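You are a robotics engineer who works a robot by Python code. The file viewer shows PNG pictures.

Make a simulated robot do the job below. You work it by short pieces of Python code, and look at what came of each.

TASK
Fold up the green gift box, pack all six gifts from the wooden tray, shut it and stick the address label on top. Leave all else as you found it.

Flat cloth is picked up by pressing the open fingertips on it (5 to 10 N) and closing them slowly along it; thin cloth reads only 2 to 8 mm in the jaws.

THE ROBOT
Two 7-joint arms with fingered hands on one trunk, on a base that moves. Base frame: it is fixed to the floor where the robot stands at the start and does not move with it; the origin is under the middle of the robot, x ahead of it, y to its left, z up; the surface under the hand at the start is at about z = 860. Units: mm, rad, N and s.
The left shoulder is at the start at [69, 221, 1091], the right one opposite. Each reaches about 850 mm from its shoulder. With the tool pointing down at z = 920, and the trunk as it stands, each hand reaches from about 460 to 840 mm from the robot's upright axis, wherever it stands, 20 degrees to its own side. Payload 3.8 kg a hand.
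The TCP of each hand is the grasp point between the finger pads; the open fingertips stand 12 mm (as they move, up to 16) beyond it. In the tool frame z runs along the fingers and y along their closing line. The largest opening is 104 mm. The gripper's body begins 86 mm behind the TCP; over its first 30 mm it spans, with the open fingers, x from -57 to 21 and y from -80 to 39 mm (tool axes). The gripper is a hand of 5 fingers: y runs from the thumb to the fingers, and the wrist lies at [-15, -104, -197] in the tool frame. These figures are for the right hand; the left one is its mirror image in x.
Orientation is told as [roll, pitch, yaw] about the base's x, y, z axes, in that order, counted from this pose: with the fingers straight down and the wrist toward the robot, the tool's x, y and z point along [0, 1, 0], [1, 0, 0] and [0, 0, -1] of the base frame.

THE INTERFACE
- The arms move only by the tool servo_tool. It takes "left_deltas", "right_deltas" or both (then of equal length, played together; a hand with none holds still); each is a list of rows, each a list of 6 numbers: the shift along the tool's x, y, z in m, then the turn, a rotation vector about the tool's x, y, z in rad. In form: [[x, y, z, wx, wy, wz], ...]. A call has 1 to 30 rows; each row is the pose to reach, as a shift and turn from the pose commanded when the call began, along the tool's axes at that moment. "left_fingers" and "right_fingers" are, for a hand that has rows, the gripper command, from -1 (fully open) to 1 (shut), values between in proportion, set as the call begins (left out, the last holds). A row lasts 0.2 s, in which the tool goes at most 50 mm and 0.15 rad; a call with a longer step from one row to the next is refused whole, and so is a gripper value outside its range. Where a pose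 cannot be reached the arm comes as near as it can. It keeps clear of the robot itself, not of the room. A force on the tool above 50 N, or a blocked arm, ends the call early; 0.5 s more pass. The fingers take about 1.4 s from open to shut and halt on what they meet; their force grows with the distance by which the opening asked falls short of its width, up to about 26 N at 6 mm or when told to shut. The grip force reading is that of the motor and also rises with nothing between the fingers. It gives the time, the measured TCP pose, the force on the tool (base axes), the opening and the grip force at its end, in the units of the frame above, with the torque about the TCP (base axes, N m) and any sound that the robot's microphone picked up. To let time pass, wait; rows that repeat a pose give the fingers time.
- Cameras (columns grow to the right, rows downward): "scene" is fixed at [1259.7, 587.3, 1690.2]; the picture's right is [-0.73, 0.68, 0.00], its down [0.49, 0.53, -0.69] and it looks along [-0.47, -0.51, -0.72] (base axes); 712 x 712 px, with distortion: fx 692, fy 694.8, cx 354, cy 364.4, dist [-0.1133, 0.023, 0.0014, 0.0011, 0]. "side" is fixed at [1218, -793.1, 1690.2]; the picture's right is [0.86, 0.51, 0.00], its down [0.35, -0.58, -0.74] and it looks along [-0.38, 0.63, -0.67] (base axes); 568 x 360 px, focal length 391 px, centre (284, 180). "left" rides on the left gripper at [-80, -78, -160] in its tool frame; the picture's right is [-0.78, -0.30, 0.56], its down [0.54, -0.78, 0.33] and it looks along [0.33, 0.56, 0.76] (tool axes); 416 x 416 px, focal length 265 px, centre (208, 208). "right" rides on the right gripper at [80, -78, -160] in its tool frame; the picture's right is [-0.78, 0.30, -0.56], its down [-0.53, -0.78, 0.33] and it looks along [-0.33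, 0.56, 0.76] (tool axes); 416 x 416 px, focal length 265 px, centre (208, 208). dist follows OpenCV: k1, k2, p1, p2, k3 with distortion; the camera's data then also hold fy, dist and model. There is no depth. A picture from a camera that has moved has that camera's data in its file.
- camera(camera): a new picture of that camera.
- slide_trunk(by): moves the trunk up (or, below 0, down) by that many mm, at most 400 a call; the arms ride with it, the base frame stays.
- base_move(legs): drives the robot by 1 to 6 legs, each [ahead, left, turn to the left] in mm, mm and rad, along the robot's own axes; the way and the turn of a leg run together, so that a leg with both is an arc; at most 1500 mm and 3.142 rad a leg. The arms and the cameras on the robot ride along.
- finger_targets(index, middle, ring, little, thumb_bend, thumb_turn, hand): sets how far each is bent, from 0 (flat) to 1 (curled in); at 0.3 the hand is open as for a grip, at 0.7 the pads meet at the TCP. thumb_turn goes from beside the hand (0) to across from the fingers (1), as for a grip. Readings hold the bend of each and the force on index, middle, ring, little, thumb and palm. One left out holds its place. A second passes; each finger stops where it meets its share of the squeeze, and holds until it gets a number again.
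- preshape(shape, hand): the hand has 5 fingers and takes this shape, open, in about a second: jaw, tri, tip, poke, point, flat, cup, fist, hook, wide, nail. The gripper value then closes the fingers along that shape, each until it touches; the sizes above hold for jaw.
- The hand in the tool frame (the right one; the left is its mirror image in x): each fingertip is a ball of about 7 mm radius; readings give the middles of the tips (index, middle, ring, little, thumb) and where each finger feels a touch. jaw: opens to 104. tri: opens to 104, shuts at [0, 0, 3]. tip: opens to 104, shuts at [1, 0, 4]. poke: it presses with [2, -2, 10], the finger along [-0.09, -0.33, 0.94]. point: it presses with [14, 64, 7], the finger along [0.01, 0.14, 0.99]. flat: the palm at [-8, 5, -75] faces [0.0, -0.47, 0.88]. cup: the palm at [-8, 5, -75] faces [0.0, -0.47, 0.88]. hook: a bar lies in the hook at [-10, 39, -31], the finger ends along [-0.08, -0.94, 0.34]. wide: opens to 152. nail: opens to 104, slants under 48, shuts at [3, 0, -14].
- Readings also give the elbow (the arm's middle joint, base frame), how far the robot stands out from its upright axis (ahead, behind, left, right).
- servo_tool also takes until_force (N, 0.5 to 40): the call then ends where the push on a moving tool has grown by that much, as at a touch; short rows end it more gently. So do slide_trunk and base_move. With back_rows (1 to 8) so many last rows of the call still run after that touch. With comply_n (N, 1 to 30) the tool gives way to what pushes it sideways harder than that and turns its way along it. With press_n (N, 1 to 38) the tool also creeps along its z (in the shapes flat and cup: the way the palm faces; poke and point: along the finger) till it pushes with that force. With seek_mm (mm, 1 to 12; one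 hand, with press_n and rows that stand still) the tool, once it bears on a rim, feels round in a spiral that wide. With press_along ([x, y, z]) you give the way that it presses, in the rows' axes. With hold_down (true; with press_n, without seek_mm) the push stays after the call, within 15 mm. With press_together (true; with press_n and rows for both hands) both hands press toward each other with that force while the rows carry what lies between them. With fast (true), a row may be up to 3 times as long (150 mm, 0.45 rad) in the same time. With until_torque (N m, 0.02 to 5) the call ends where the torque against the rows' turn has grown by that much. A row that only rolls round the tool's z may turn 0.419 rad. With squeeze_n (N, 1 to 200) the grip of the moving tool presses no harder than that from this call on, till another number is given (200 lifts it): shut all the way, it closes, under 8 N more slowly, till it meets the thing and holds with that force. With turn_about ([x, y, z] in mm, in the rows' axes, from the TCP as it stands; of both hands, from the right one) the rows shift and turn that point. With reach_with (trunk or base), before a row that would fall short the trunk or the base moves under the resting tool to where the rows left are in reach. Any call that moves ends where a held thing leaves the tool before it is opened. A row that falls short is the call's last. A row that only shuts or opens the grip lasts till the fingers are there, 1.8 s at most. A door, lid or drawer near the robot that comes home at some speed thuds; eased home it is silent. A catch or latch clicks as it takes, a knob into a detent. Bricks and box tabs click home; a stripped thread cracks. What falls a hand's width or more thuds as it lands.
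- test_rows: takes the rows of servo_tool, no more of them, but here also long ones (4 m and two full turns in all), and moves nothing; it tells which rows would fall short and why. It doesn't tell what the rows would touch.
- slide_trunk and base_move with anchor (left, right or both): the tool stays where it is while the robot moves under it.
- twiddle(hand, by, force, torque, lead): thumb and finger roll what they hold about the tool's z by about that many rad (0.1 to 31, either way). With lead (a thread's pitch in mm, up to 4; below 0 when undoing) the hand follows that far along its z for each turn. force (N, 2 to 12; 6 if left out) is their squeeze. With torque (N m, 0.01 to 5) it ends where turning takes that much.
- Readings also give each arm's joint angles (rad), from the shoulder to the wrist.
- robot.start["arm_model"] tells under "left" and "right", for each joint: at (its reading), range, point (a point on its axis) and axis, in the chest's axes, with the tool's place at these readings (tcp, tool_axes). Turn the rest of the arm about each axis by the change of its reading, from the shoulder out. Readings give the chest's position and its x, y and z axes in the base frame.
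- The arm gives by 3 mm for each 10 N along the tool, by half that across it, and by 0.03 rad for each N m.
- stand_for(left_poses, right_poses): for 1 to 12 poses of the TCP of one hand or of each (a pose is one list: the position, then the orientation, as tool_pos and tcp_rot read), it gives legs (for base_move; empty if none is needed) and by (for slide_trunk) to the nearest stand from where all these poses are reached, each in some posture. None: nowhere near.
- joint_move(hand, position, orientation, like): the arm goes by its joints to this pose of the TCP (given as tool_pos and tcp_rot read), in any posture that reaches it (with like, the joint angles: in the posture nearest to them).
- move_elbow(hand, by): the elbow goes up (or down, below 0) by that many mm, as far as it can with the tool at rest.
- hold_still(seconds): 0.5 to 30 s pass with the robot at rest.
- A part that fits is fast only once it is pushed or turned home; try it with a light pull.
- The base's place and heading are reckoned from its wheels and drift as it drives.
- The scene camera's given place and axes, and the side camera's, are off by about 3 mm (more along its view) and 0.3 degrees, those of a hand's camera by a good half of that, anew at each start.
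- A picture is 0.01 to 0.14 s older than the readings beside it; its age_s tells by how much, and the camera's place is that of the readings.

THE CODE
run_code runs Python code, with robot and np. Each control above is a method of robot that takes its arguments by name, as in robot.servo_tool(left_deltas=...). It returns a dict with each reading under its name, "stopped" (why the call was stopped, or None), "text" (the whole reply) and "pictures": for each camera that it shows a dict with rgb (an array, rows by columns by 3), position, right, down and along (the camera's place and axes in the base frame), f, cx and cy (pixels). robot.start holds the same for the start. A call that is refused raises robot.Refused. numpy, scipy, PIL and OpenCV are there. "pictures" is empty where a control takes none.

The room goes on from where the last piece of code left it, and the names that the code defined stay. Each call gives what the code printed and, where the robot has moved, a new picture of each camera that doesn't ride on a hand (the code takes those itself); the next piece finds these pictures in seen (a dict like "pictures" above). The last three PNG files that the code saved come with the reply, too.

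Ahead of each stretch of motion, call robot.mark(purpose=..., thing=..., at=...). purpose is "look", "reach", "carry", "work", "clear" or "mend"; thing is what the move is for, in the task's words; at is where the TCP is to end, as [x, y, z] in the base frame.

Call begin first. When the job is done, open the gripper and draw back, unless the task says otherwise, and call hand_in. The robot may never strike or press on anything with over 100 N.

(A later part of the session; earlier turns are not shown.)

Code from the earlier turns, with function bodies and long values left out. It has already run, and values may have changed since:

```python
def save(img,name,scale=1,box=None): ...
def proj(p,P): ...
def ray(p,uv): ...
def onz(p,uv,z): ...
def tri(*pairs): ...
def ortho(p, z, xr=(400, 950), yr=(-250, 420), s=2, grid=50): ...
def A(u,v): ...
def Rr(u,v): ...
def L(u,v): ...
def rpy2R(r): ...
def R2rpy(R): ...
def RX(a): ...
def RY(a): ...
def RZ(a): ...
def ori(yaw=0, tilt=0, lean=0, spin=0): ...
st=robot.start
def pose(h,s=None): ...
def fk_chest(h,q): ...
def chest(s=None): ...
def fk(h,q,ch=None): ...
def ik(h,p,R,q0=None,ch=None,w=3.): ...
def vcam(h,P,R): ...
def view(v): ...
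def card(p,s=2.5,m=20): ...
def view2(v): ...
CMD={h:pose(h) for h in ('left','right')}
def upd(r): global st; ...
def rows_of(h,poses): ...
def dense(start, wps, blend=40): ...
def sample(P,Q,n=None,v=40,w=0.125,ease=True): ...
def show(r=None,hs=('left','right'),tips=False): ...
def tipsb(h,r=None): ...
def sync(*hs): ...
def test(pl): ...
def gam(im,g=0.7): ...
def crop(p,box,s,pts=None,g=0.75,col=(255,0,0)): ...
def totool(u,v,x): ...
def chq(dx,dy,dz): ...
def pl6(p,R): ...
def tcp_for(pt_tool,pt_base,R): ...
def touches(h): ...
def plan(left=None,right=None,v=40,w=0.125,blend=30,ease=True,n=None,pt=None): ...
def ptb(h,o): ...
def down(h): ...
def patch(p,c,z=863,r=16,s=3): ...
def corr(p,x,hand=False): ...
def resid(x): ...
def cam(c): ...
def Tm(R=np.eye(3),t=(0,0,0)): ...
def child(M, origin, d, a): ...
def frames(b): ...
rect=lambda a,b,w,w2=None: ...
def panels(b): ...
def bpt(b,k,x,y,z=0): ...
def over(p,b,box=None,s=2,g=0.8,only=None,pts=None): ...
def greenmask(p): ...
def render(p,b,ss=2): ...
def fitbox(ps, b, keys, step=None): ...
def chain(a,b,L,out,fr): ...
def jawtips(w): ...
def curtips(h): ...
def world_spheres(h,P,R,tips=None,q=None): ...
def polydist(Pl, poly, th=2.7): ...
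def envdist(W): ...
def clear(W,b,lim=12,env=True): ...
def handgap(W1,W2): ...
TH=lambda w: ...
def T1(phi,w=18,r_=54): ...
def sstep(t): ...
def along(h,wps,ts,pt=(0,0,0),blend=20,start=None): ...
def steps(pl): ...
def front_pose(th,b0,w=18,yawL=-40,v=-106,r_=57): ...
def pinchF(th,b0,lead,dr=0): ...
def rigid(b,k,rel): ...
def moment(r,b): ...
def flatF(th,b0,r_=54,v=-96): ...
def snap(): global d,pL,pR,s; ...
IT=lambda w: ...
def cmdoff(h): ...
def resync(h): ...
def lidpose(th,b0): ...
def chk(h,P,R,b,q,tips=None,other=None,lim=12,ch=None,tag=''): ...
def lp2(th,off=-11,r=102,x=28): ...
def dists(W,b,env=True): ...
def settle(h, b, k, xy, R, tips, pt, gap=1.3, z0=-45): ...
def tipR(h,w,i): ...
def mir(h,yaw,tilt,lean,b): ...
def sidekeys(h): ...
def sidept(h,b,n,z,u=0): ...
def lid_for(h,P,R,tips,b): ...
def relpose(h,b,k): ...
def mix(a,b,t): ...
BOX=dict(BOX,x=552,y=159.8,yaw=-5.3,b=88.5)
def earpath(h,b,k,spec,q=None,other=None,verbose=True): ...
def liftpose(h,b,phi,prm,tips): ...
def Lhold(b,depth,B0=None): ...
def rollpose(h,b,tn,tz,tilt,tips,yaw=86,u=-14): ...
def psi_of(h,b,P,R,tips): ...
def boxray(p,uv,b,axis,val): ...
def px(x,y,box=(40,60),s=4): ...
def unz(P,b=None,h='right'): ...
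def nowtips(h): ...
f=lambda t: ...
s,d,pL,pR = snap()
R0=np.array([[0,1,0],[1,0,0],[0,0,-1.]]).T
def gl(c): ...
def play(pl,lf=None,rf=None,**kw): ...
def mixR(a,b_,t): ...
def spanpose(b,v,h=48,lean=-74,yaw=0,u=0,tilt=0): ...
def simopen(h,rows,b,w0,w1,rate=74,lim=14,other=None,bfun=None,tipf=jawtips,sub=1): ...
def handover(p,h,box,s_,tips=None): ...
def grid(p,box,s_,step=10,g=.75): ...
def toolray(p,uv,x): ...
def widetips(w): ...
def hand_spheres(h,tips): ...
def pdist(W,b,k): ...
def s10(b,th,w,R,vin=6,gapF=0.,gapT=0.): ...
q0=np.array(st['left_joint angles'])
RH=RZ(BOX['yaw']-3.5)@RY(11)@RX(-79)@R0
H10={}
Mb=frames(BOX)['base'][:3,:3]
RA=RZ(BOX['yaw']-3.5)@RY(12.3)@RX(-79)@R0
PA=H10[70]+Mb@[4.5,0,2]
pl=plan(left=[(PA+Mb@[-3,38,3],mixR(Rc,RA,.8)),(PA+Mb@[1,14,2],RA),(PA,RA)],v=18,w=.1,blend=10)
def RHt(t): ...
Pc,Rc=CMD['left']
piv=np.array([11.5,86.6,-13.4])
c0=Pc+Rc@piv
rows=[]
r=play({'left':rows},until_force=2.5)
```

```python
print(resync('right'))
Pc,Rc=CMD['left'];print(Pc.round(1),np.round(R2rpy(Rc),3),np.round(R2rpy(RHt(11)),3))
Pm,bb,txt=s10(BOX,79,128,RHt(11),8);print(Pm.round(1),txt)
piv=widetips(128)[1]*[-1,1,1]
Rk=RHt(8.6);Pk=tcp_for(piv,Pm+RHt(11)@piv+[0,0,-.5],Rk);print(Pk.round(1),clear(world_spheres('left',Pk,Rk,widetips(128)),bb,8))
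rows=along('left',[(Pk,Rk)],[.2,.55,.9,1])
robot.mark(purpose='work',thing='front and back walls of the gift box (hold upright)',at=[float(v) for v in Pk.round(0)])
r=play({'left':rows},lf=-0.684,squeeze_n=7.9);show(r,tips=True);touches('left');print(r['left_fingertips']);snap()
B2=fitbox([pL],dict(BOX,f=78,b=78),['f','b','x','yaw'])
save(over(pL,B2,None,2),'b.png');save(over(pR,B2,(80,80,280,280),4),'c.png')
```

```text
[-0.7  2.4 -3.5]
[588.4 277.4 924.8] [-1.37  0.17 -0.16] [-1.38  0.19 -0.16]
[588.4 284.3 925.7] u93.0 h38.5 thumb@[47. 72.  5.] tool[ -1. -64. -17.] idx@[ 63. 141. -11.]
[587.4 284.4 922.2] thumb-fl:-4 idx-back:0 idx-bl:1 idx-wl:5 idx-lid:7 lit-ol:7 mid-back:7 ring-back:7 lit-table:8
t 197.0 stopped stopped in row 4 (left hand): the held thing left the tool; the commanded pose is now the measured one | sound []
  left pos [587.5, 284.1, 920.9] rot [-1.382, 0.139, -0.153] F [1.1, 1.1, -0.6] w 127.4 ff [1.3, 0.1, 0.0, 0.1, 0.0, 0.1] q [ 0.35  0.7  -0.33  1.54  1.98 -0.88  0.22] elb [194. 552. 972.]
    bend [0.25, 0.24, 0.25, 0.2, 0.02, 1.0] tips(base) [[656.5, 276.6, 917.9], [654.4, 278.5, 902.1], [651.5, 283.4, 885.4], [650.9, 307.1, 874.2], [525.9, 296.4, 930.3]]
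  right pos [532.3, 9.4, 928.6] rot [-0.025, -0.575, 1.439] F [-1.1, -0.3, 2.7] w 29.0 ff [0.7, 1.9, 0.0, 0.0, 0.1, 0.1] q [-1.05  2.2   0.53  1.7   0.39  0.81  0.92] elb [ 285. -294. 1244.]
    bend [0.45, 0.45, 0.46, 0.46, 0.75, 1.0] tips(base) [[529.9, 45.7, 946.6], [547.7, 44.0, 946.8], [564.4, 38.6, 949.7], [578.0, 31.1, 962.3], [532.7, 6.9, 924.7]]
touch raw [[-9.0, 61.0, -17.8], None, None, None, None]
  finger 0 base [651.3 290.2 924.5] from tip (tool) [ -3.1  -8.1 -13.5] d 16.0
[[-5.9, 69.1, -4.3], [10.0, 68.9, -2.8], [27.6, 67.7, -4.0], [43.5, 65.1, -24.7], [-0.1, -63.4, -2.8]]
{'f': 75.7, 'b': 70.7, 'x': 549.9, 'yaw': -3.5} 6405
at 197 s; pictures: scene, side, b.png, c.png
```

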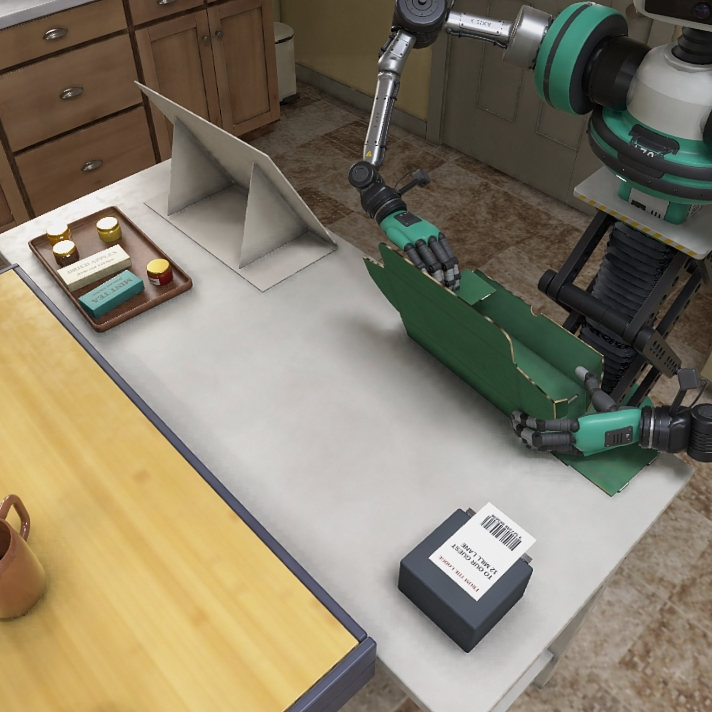

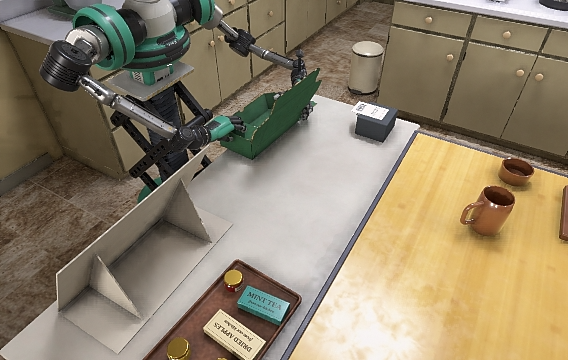

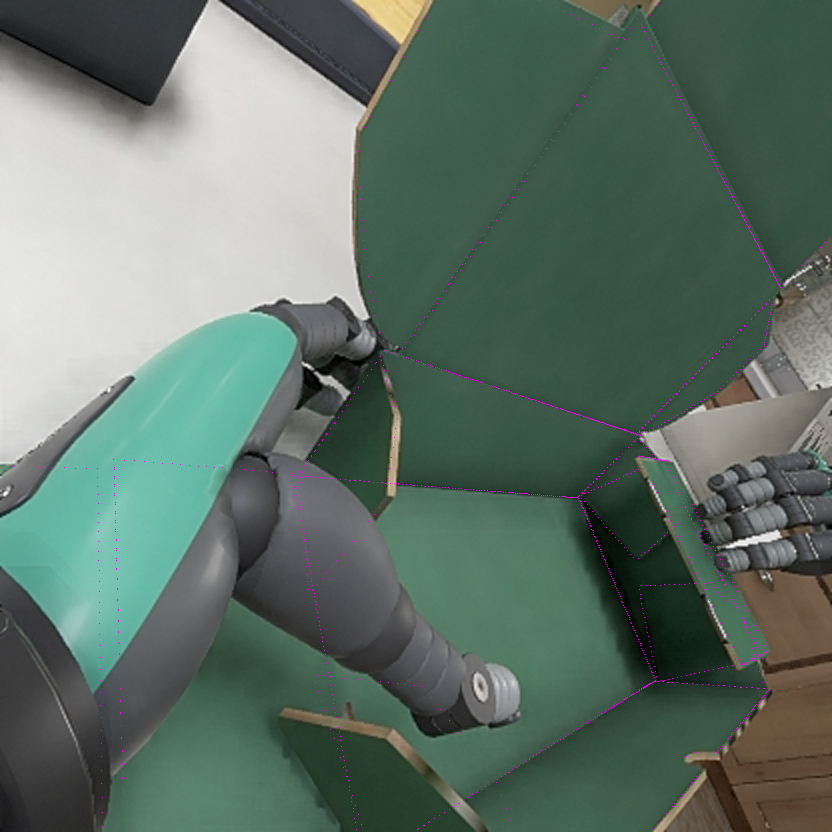

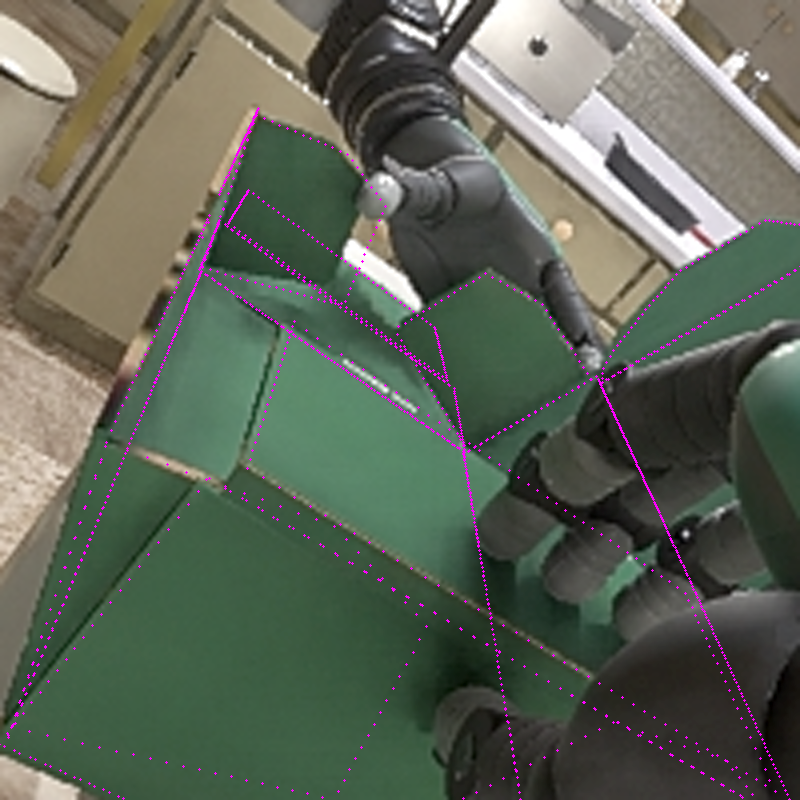

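```python
print(resync('left'),resync('right'))
B2=fitbox([s,pL,pR],dict(B2,fl=58),['x','y','yaw','f','b','fl'])
ims=[over(pL,dict(B2,fl=a),(120,300,300,416),3,only=['fl','front']) for a in (50,58,66)]
save(np.vstack(ims),'a.png')
save(np.hstack([over(pL,B2,(270,190,416,400),4,only=['fr','br','or','sr','ir','front','back']),crop(pL,(270,190,416,400),4,g=.5)]),'b.png')
save(np.hstack([over(pR,B2,(80,150,200,280),5,only=['fr','or','sr','ir','front']),crop(pR,(80,150,200,280),5,g=.6)]),'c.png')
print(unz(tipsb('right'),B2),unz(tipsb('left'),B2,'left'))
```

```text
[-0.3 -0.   0.6] [ 1.1 -1.4 -1. ]
{'x': 548.5, 'y': 159.6, 'yaw': -3.7, 'f': 77.1, 'b': 70.1, 'fl': 58.0} 12823
[[-11.3  24.6  83.6]
 [  6.7  24.1  83.8]
 [ 23.7  19.8  86.7]
 [ 37.8  13.1  99.3]
 [ -5.9 -13.9  61.7]] [[100.2  15.8  54.9]
 [ 98.   14.   39.1]
 [ 94.8   9.3  22.4]
 [ 92.7 -14.3  11.2]
 [-31.3   4.5  67.3]]
at 197 s; pictures: scene, side, a.png, b.png, c.png
```

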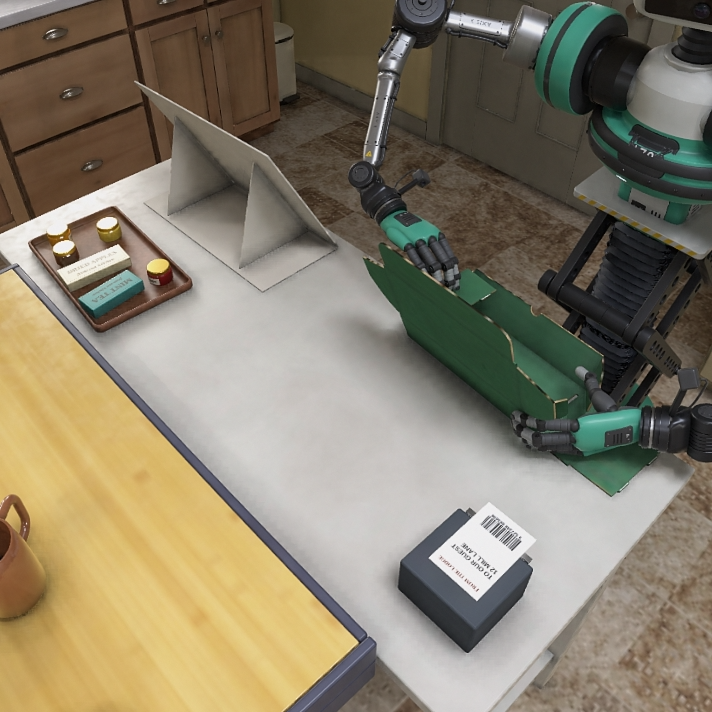

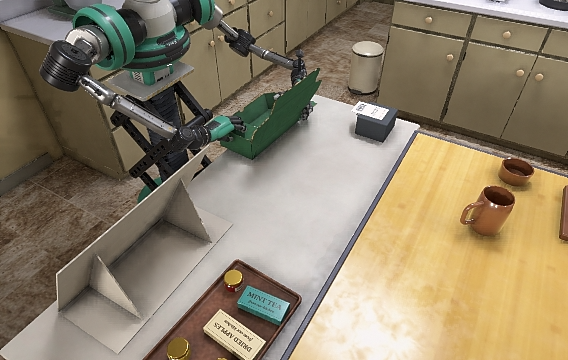

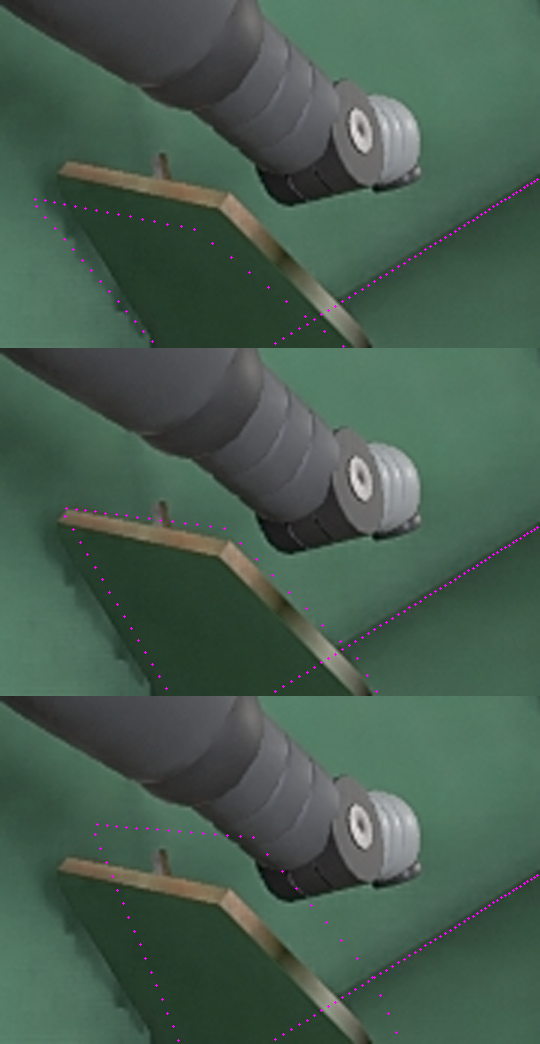

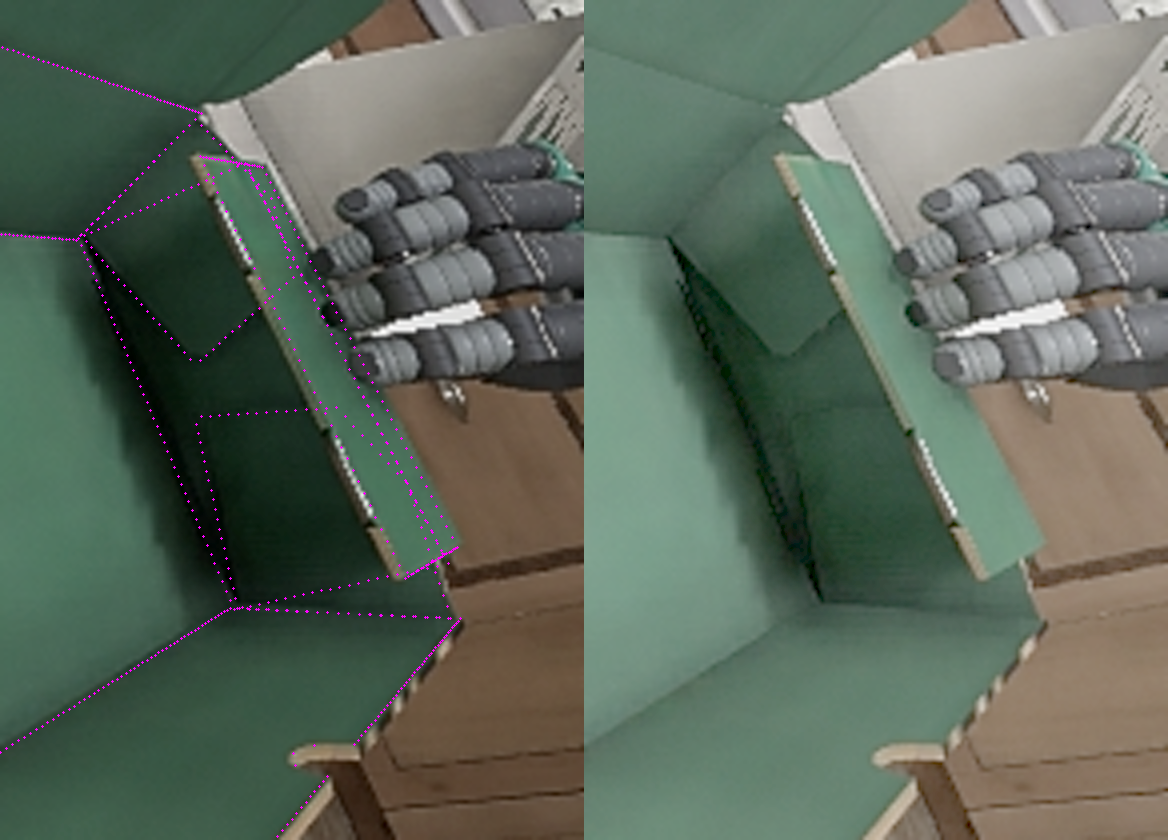

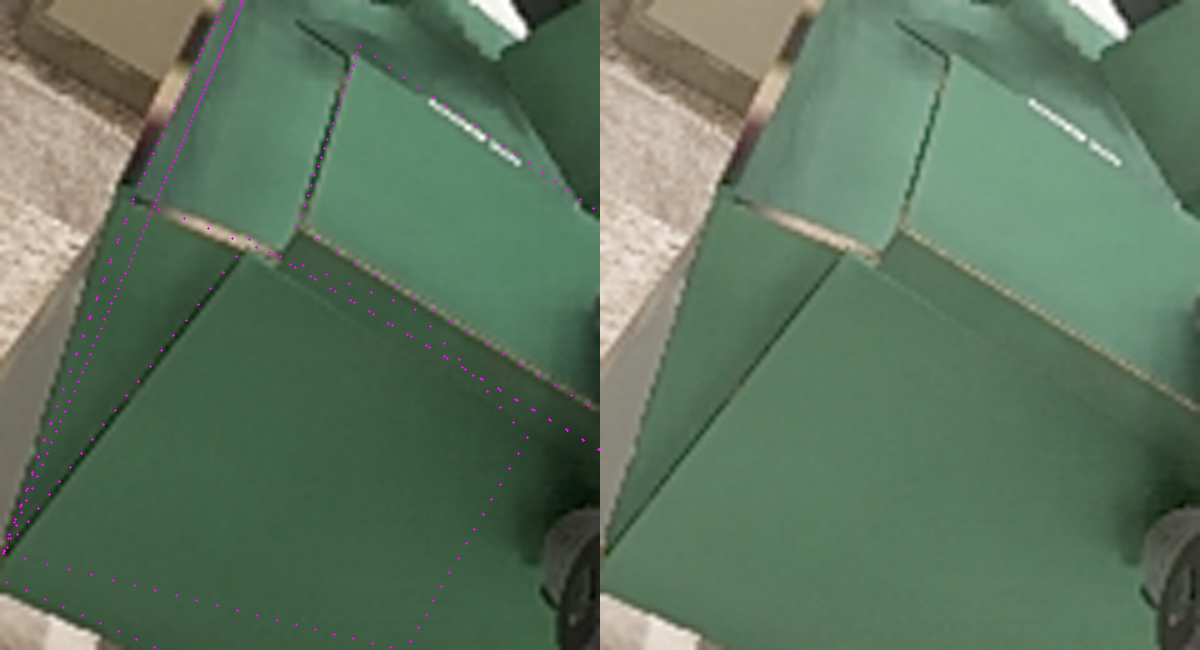

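```python
BOX.update(x=548.8,y=159.4,yaw=-3.7,f=77,b=70.3,fl=57,fr=89,br=89)
Mb=frames(BOX)['base'][:3,:3]
def RL(yaw,roll,lean,b=None): return RZ((b or BOX)['yaw']+yaw)@RY(roll)@RX(lean)@R0
TL=curtips('left');thL=TL[4]*[-1,1,1]
def bp(u,n,h,side='left',b=None): return sidept(side,b or BOX,n,h,u)
q0=np.array(st['left_joint angles'])
for yaw,roll,lean in ((22,5,-72),(26,5,-72),(26,8,-65),(30,5,-72)):
    R_=RL(yaw,roll,lean);print('--',yaw,roll,lean)
    for f_,u_ in ((77,-100),(91,-78.5)):
        chk('left',tcp_for(thL,bp(u_,13,60),R_),R_,dict(BOX,f=f_),q0,TL,None,lim=14)
```

```text
-- 22 5 -72
 [518. 309. 917.] ik 0.0 0.0 m 0.32 [-0.29  0.51  0.08  2.16  1.19 -0.6   0.74]  | thumb-front:3 thumb-fl:4 idx-bl:8 lit-ol:8 lit-sl:9 lit-il:10 lit-table:10 mid-bl:10
 [539. 308. 917.] ik 0.0 0.0 m 0.38 [-0.21  0.57  0.02  2.1   1.18 -0.56  0.8 ]  | thumb-front:-2 thumb-fl:-1 lit-ol:8 lit-sl:9 lit-il:10 lit-table:10 idx-bl:13
-- 26 5 -72
 [517. 314. 917.] ik 0.0 0.0 m 0.28 [-0.31  0.33  0.14  2.2   1.07 -0.68  0.73]  | thumb-front:4 thumb-fl:5 lit-il:8 lit-ol:8 lit-sl:8 lit-table:10
 [538. 312. 917.] ik 0.0 0.0 m 0.34 [-0.24  0.4   0.09  2.14  1.05 -0.65  0.8 ]  | thumb-front:-1 thumb-fl:0 lit-il:8 lit-ol:8 lit-sl:8 lit-table:10
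-- 26 8 -65
 [516. 314. 913.] ik 0.0 0.0 m 0.25 [-0.29  0.52  0.08  2.24  0.9  -0.72  1.01]  | thumb-front:3 thumb-fl:4 lit-il:6 lit-ol:6 lit-sl:6 lit-table:8 ring-ol:11 ring-table:14
 [537. 312. 913.] ik 0.0 0.0 m 0.31 [-0.2   0.52  0.04  2.17  0.89 -0.73  1.03]  | thumb-front:-2 thumb-fl:-1 lit-il:6 lit-ol:6 lit-sl:6 lit-table:8 ring-ol:11 ring-table:14
-- 30 5 -72
 [515. 318. 917.] ik 0.0 0.0 m 0.25 [-0.09  1.33 -0.51  2.24  2.41  0.35  0.08]  | thumb-front:5 thumb-fl:6 lit-il:8 lit-sl:8 lit-ol:9 lit-table:10
 [536. 316. 917.] ik 0.0 0.0 m 0.31 [-0.26  0.22  0.15  2.18  0.94 -0.73  0.76]  | thumb-front:0 thumb-fl:1 lit-il:8 lit-sl:8 lit-ol:9 lit-table:10
at 197 s; pictures: none, as the robot has not moved
```

```python
RF=RL(22,5,-72);Pc,Rc=CMD['left']
print(unz(Pc+Rc@thL,BOX,'left'))
wp=[(bp(-32,-12,86),RL(-3,16,-78)),(bp(-45,-36,94),RL(2,16,-76)),(bp(-85,-30,86),RL(12,12,-74)),(bp(-103,-10,68),RL(19,7,-72)),(bp(-100.5,11,61),RF)]
pl=plan(left=wp,v=22,w=.09,blend=10,pt={'left':thL});steps(pl)
q=q0
for i,(P,R) in enumerate(pl['left']): q=chk('left',P,R,BOX,q,TL,None,lim=10,tag=str(i))
pA=pl
```

```text
[[-31.9   4.3  67.9]]
left max step 19.4 0.08
0 [587. 289. 924.] ik 0.0 0.0 m 0.86 [ 0.36  0.72 -0.34  1.56  1.97 -0.88  0.28]  | idx-back:-1 idx-bl:1 idx-wl:3 mid-back:3 idx-lid:4 ring-back:5 mid-bl:7 ring-bl:7 lit-table:8
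1 [587. 298. 928.] ik 0.0 0.0 m 0.88 [ 0.37  0.77 -0.35  1.58  1.95 -0.88  0.38]  | idx-back:-1 idx-bl:1 mid-back:2 mid-bl:2 ring-back:5 ring-bl:5 idx-wl:6 idx-lid:8 lit-table:9
2 [583. 314. 934.] ik 0.0 0.0 m 0.85 [ 0.34  0.84 -0.33  1.63  1.95 -0.86  0.46]  | 
3 [575. 331. 938.] ik 0.0 0.0 m 0.78 [ 0.26  0.9  -0.28  1.71  1.95 -0.8   0.49]  | 
4 [558. 336. 937.] ik 0.0 0.0 m 0.65 [ 0.1   0.96 -0.2   1.83  1.93 -0.67  0.52]  | 
5 [541. 339. 935.] ik 0.0 0.0 m 0.53 [-0.07  1.01 -0.11  1.95  1.89 -0.53  0.55]  | 
6 [529. 336. 930.] ik 0.0 0.0 m 0.44 [-0.2   1.05 -0.07  2.04  1.81 -0.38  0.6 ]  | 
7 [519. 329. 923.] ik 0.0 0.0 m 0.37 [-0.29  1.09 -0.08  2.11  1.61 -0.22  0.76]  | 
8 [517. 317. 919.] ik 0.0 0.0 m 0.33 [-0.31  0.91 -0.04  2.15  1.27 -0.3   0.95]  | thumb-front:6 thumb-fl:7 lit-ol:10 lit-sl:10
9 [518. 311. 918.] ik 0.0 0.0 m 0.32 [-0.31  0.84 -0.04  2.16  1.17 -0.32  0.99]  | thumb-front:4 thumb-fl:5 lit-ol:9 lit-sl:9
at 197 s; pictures: none, as the robot has not moved
```

```python
RF=RL(21,3,-75)
wp=[(bp(-29,-12,86),RL(-3,16,-78)),(bp(-43,-36,93),RL(2,15,-77)),(bp(-85,-29,86),RL(11,10,-76)),(bp(-103,-10,68),RL(18,5,-75)),(bp(-100.5,11,61),RF)]
pl=plan(left=wp,v=22,w=.09,blend=10,pt={'left':thL})
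q=q0
for i,(P,R) in enumerate(pl['left']): q=chk('left',P,R,BOX,q,TL,None,lim=8,tag=str(i))
robot.mark(purpose='work',thing='right side wall of the gift box (steady it)',at=[float(v) for v in CMD['right'][0].round(0)])
r=upd(robot.finger_targets(hand='right',thumb_bend=0.77));show(r,hs=('right',),tips=True);print(unz(tipsb('right')))
Pr,Rr0=CMD['right'];n_=len(pl['left'])
pl['right']=[(Pr+[0,0,-5.5*min(1,(i+1)/2)],Rr0) for i in range(n_)]
robot.mark(purpose='reach',thing='front wall of the gift box',at=[float(v) for v in pl['left'][-1][0].round(0)])
r=play(pl);show(r,tips=True);print(unz(tipsb('right')),unz(tipsb('left'),BOX,'left'));snap()
save(over(pL,BOX,None,2),'b.png');save(over(pR,BOX,(80,80,280,280),4),'c.png')
```

```text
0 [588. 289. 924.] ik 0.0 0.0 m 0.86 [ 0.36  0.72 -0.34  1.56  1.97 -0.88  0.28]  | idx-back:-1 idx-bl:1 idx-wl:3 mid-back:3 idx-lid:4 ring-back:5 mid-bl:8 ring-bl:8
1 [589. 297. 928.] ik 0.0 0.0 m 0.88 [ 0.38  0.76 -0.35  1.57  1.95 -0.88  0.38]  | idx-back:1 idx-bl:3 mid-back:3 mid-bl:4 idx-wl:6 ring-back:7 ring-bl:7
2 [586. 313. 934.] ik 0.0 0.0 m 0.86 [ 0.35  0.83 -0.33  1.62  1.95 -0.86  0.45]  | 
3 [577. 330. 938.] ik 0.0 0.0 m 0.79 [ 0.25  0.88 -0.27  1.69  1.96 -0.8   0.46]  | 
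4 [560. 335. 938.] ik 0.0 0.0 m 0.67 [ 0.09  0.93 -0.18  1.82  1.95 -0.68  0.47]  | 
5 [541. 338. 937.] ik 0.0 0.0 m 0.55 [-0.08  0.95 -0.08  1.93  1.92 -0.56  0.47]  | 
6 [529. 334. 932.] ik 0.0 0.0 m 0.47 [-0.21  0.95 -0.04  2.02  1.86 -0.43  0.48]  | 
7 [519. 328. 925.] ik 0.0 0.0 m 0.4 [-0.3   0.96 -0.04  2.09  1.78 -0.29  0.5 ]  | 
8 [518. 316. 921.] ik 0.0 0.0 m 0.36 [-0.3   0.96 -0.09  2.12  1.57 -0.19  0.68]  | thumb-front:6 thumb-fl:7
9 [518. 310. 920.] ik 0.0 0.0 m 0.35 [-0.3   0.9  -0.09  2.13  1.41 -0.21  0.78]  | thumb-front:4 thumb-fl:5
t 198.2 stopped None | sound []
  right pos [533.6, 7.1, 928.0] rot [-0.025, -0.573, 1.44] F [-0.6, -2.0, 2.6] w 16.9 ff [0.8, 1.8, 0.0, 0.0, 2.3, 0.1] q [-1.04  2.2   0.53  1.7   0.39  0.81  0.92] elb [ 285. -294. 1244.]
    bend [0.44, 0.44, 0.46, 0.46, 0.8, 1.0] tips(base) [[531.9, 44.5, 946.3], [548.8, 42.1, 947.0], [565.7, 36.3, 949.1], [579.3, 28.9, 961.7], [531.6, 13.1, 938.5]]
[[-9.5 23.7 83.3]
 [ 7.6 22.4 84. ]
 [24.8 17.8 86.1]
 [38.9 11.2 98.7]
 [-7.7 -7.6 75.5]]
t 199.1 stopped stopped in row 1 (left hand): the held thing left the tool; the commanded pose is now the measured one | sound []
  left pos [586.4, 284.5, 921.7] rot [-1.381, 0.138, -0.155] F [1.0, 0.2, 0.2] w 128.5 ff [0.9, 0.1, 0.0, 0.0, 0.1, 0.0] q [ 0.35  0.7  -0.33  1.54  1.98 -0.88  0.22] elb [194. 552. 972.]
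    bend [0.23, 0.24, 0.22, 0.15, 0.0, 1.0] tips(base) [[658.1, 277.2, 918.7], [655.0, 279.7, 901.7], [654.2, 286.0, 886.0], [653.5, 309.7, 875.6], [517.8, 300.5, 932.4]]
  right pos [532.7, 10.0, 935.5] rot [-0.024, -0.587, 1.443] F [-1.6, -1.1, 12.8] w 19.1 ff [0.0, 1.4, 0.0, 0.0, 11.4, 0.0] q [-1.03  2.2   0.53  1.71  0.39  0.82  0.92] elb [ 281. -299. 1245.]
    bend [0.46, 0.46, 0.46, 0.46, 0.79, 1.0] tips(base) [[530.6, 44.4, 953.6], [548.0, 41.5, 953.2], [564.7, 39.1, 957.0], [578.3, 31.5, 969.5], [530.8, 13.3, 939.7]]
[[-10.8  23.5  90.6]
 [  6.8  21.8  90.2]
 [ 23.6  20.4  94. ]
 [ 37.7  13.7 106.5]
 [ -8.6  -7.4  76.7]] [[101.5  14.9  55.7]
 [ 98.2  12.6  38.7]
 [ 97.    6.3  23. ]
 [ 94.8 -17.2  12.6]
 [-40.    0.7  69.4]]
at 199 s; pictures: scene, side, b.png, c.png
```

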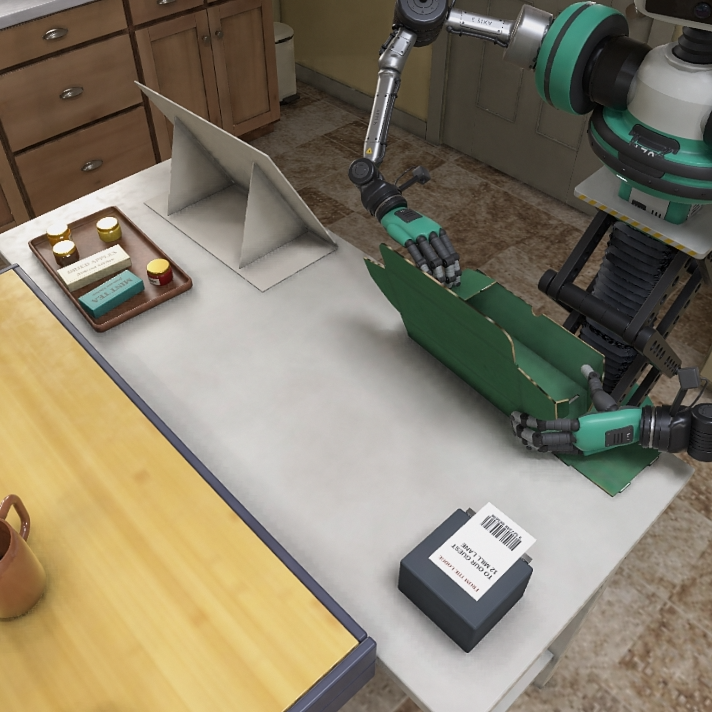

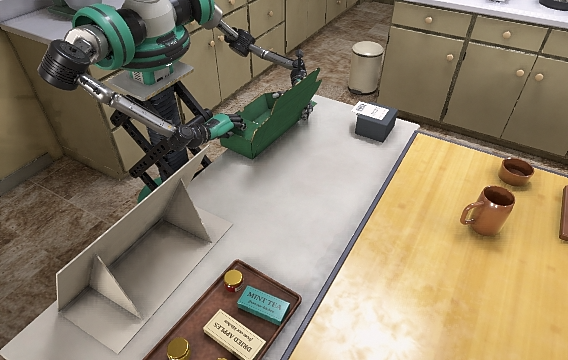

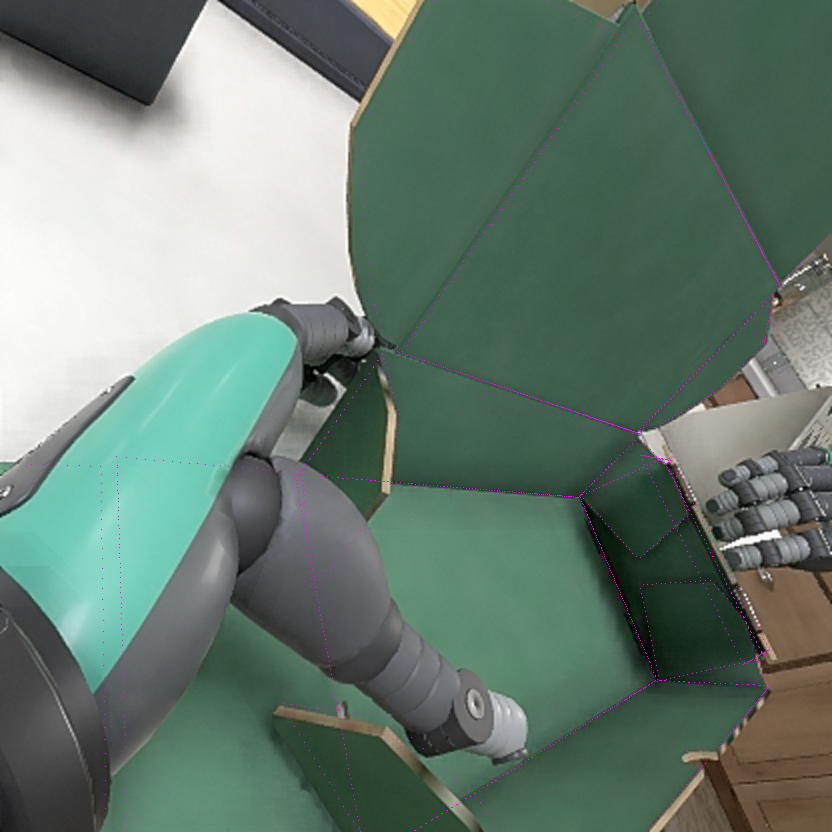

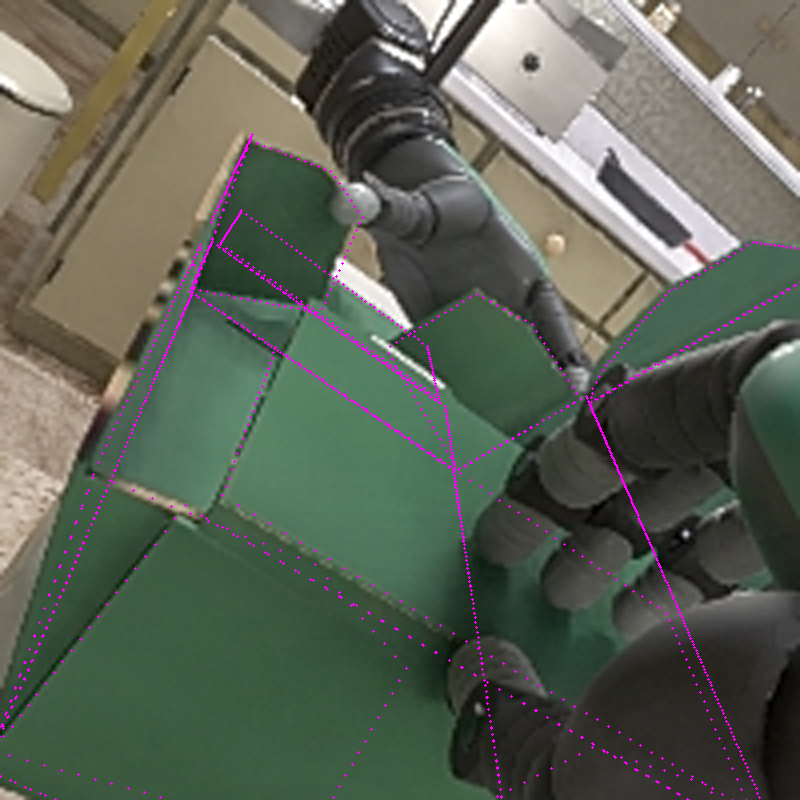

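```python
print(resync('left'),resync('right'))
touches('right');print(st['right_fingertips'],st['right_ft_torque']);print(unz(nowtips('right')))
snap()
save(np.hstack([over(pR,BOX,(100,150,260,290),5,only=['fr','or','sr','ir','front']),crop(pR,(100,150,260,290),5,g=.6)]),'c.png')
save(np.hstack([over(d,BOX,(205,95,275,165),8,only=['fr','br','or','sr','ir','front']),crop(d,(205,95,275,165),8,g=.6)]),'a.png')
```

```text
[ 1.3 -0.2 -0.3] [ 0.3 -2.  -5.6]
touch raw [None, [-6.9, 38.0, 11.9], None, None, [6.0, 4.6, 6.8]]
  finger 1 base [544.7  46.9 946.8] from tip (tool) [4.2 0.5 8. ] d 9.0
  finger 4 base [527.9  18.4 932.3] from tip (tool) [ 3.7 -0.3  8.7] d 9.5
[[6.6, 38.2, 3.5], [-11.1, 37.5, 3.9], [-28.0, 39.3, 1.0], [-42.8, 41.4, -12.3], [2.3, 4.9, -1.9]] [0.15, 0.05, -0.03]
[[-10.3  22.2  84. ]
 [  6.9  20.3  86. ]
 [ 24.1  18.4  88. ]
 [ 38.5  12.3 100. ]
 [ -8.1 -10.7  72. ]]
at 199 s; pictures: scene, side, c.png, a.png
```

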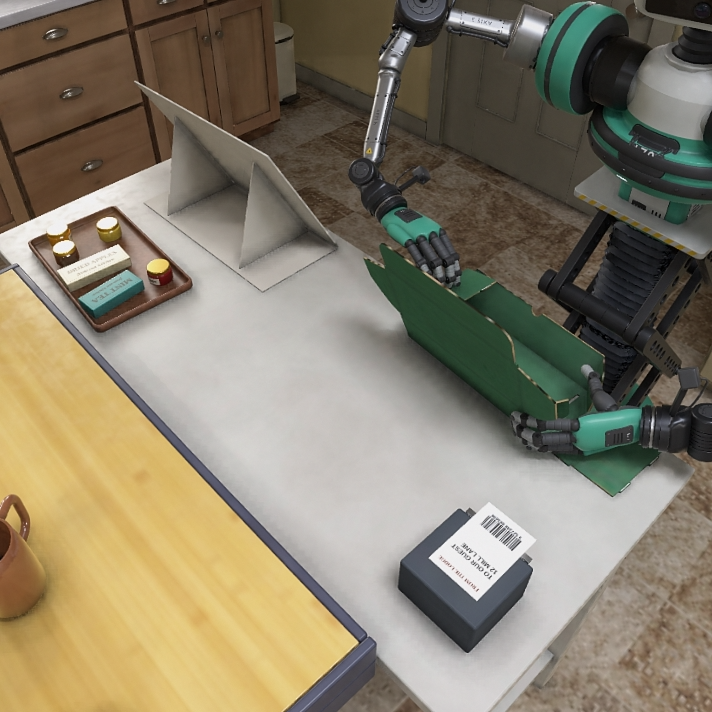

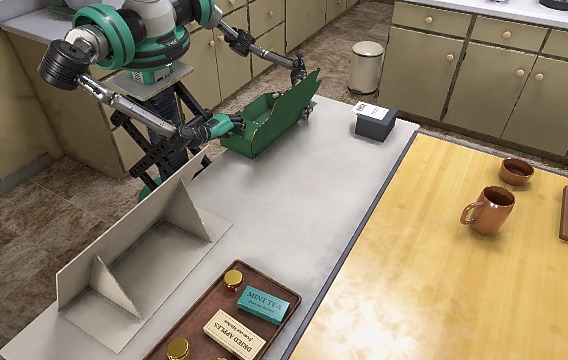

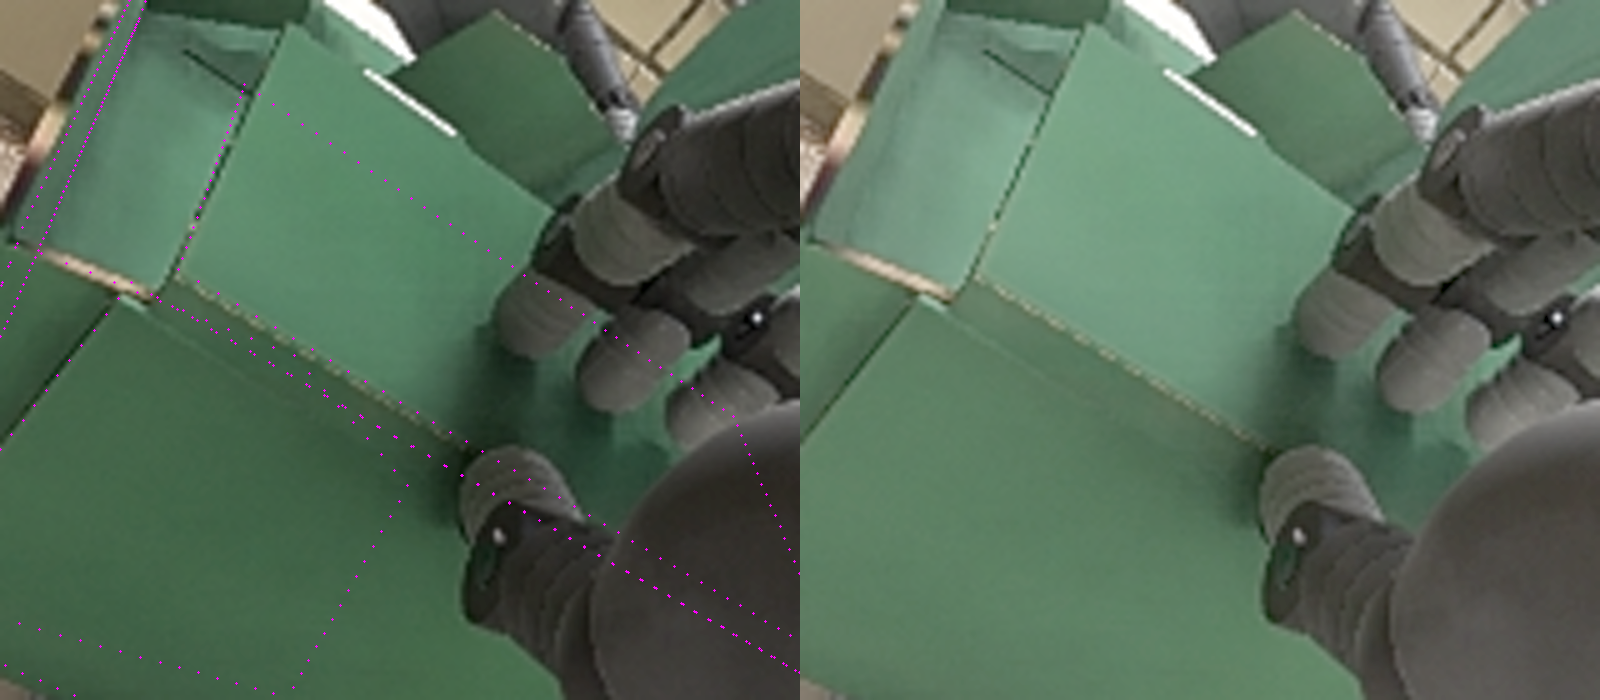

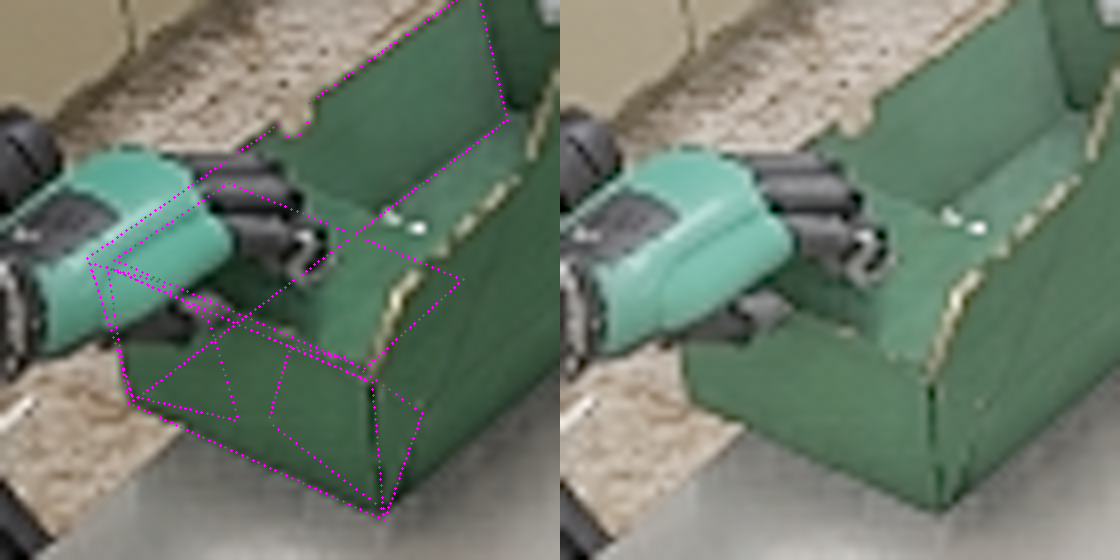

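```python
TL=curtips('left');thL=TL[4]*[-1,1,1];print(TL)
BOX.update(ir=70)
wp=[(bp(-37,-15,88),RL(-3,16,-78)),(bp(-50,-38,94),RL(2,15,-77)),(bp(-86,-29,86),RL(11,10,-76)),(bp(-103,-10,68),RL(18,5,-75)),(bp(-100.5,11,61),RF)]
pl=plan(left=wp,v=22,w=.09,blend=10,pt={'left':thL})
q=q0
for i,(P,R) in enumerate(pl['left']): q=chk('left',P,R,BOX,q,TL,None,lim=8,tag=str(i))
robot.mark(purpose='reach',thing='front wall of the gift box',at=[float(v) for v in pl['left'][-1][0].round(0)])
r=play(pl);show(r,tips=True);print(unz(tipsb('right')),unz(tipsb('left'),BOX,'left'));snap()
save(over(pL,BOX,None,2),'b.png');save(over(pR,BOX,(80,80,280,280),4),'c.png')
```

```text
[[  6.1  71.7  -5.1]
 [-11.3  70.6  -3.8]
 [-28.   71.   -6.8]
 [-43.   68.2 -27.6]
 [ -0.1 -71.   -5.3]]
0 [588. 289. 924.] ik 0.0 0.0 m 0.86 [ 0.36  0.72 -0.34  1.55  1.97 -0.88  0.28]  | idx-back:2 idx-bl:3 idx-wl:4 mid-back:5 idx-lid:6
1 [589. 299. 929.] ik 0.0 0.0 m 0.88 [ 0.38  0.77 -0.36  1.57  1.95 -0.89  0.39]  | idx-back:4 idx-bl:5 mid-back:6 mid-bl:6
2 [583. 319. 934.] ik 0.0 0.0 m 0.85 [ 0.32  0.84 -0.32  1.63  1.95 -0.85  0.44]  | 
3 [571. 333. 937.] ik 0.0 0.0 m 0.75 [ 0.19  0.9  -0.24  1.74  1.95 -0.75  0.46]  | 
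4 [554. 336. 936.] ik 0.0 0.0 m 0.62 [ 0.02  0.93 -0.15  1.87  1.93 -0.61  0.47]  | 
5 [539. 334. 932.] ik 0.0 0.0 m 0.51 [-0.13  0.95 -0.08  1.97  1.88 -0.47  0.47]  | 
6 [528. 329. 925.] ik 0.0 0.0 m 0.44 [-0.24  0.96 -0.07  2.05  1.79 -0.31  0.5 ]  | 
7 [526. 317. 921.] ik 0.0 0.0 m 0.39 [-0.24  0.97 -0.14  2.09  1.6  -0.18  0.66]  | thumb-front:5 thumb-fl:6
8 [526. 310. 919.] ik 0.0 0.0 m 0.38 [-0.25  0.9  -0.13  2.1   1.42 -0.2   0.78]  | thumb-fl:2 thumb-front:2
t 202.1 stopped stopped in row 9 (right hand): the held thing left the tool; the commanded pose is now the measured one | sound []
  left pos [526.4, 308.2, 918.0] rot [-1.312, 0.055, 0.3] F [0.4, 0.5, 1.0] w 127.2 ff [0.1, 0.0, 0.0, 0.0, 0.0, 0.0] q [-0.22  1.02 -0.2   2.11  1.37 -0.11  0.9 ] elb [  86.  615. 1027.]
    bend [0.23, 0.24, 0.22, 0.16, 0.0, 1.0] tips(base) [[594.0, 331.2, 920.9], [591.3, 335.1, 904.2], [588.7, 341.9, 888.8], [578.5, 363.8, 879.8], [457.2, 292.2, 923.2]]
  right pos [533.2, 8.2, 933.0] rot [-0.024, -0.587, 1.443] F [-0.2, -0.9, 1.2] w 21.0 ff [0.6, 1.6, 0.0, 0.0, 1.5, 0.0] q [-1.03  2.2   0.53  1.71  0.39  0.82  0.92] elb [ 285. -297. 1240.]
    bend [0.45, 0.45, 0.46, 0.46, 0.78, 1.0] tips(base) [[530.6, 43.6, 951.1], [548.8, 42.3, 951.4], [565.2, 37.3, 954.5], [578.8, 29.7, 967.0], [531.6, 9.5, 936.8]]
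[[-10.7  22.8  88.1]
 [  7.5  22.7  88.4]
 [ 24.2  18.7  91.5]
 [ 38.3  12.  104. ]
 [ -7.5 -11.2  73.8]] [[  34.   -34.9   57.9]
 [  31.1  -38.6   41.2]
 [  28.1  -45.2   25.8]
 [  16.5  -66.4   16.8]
 [-100.    12.9   60.2]]
at 202 s; pictures: scene, side, b.png, c.png
```

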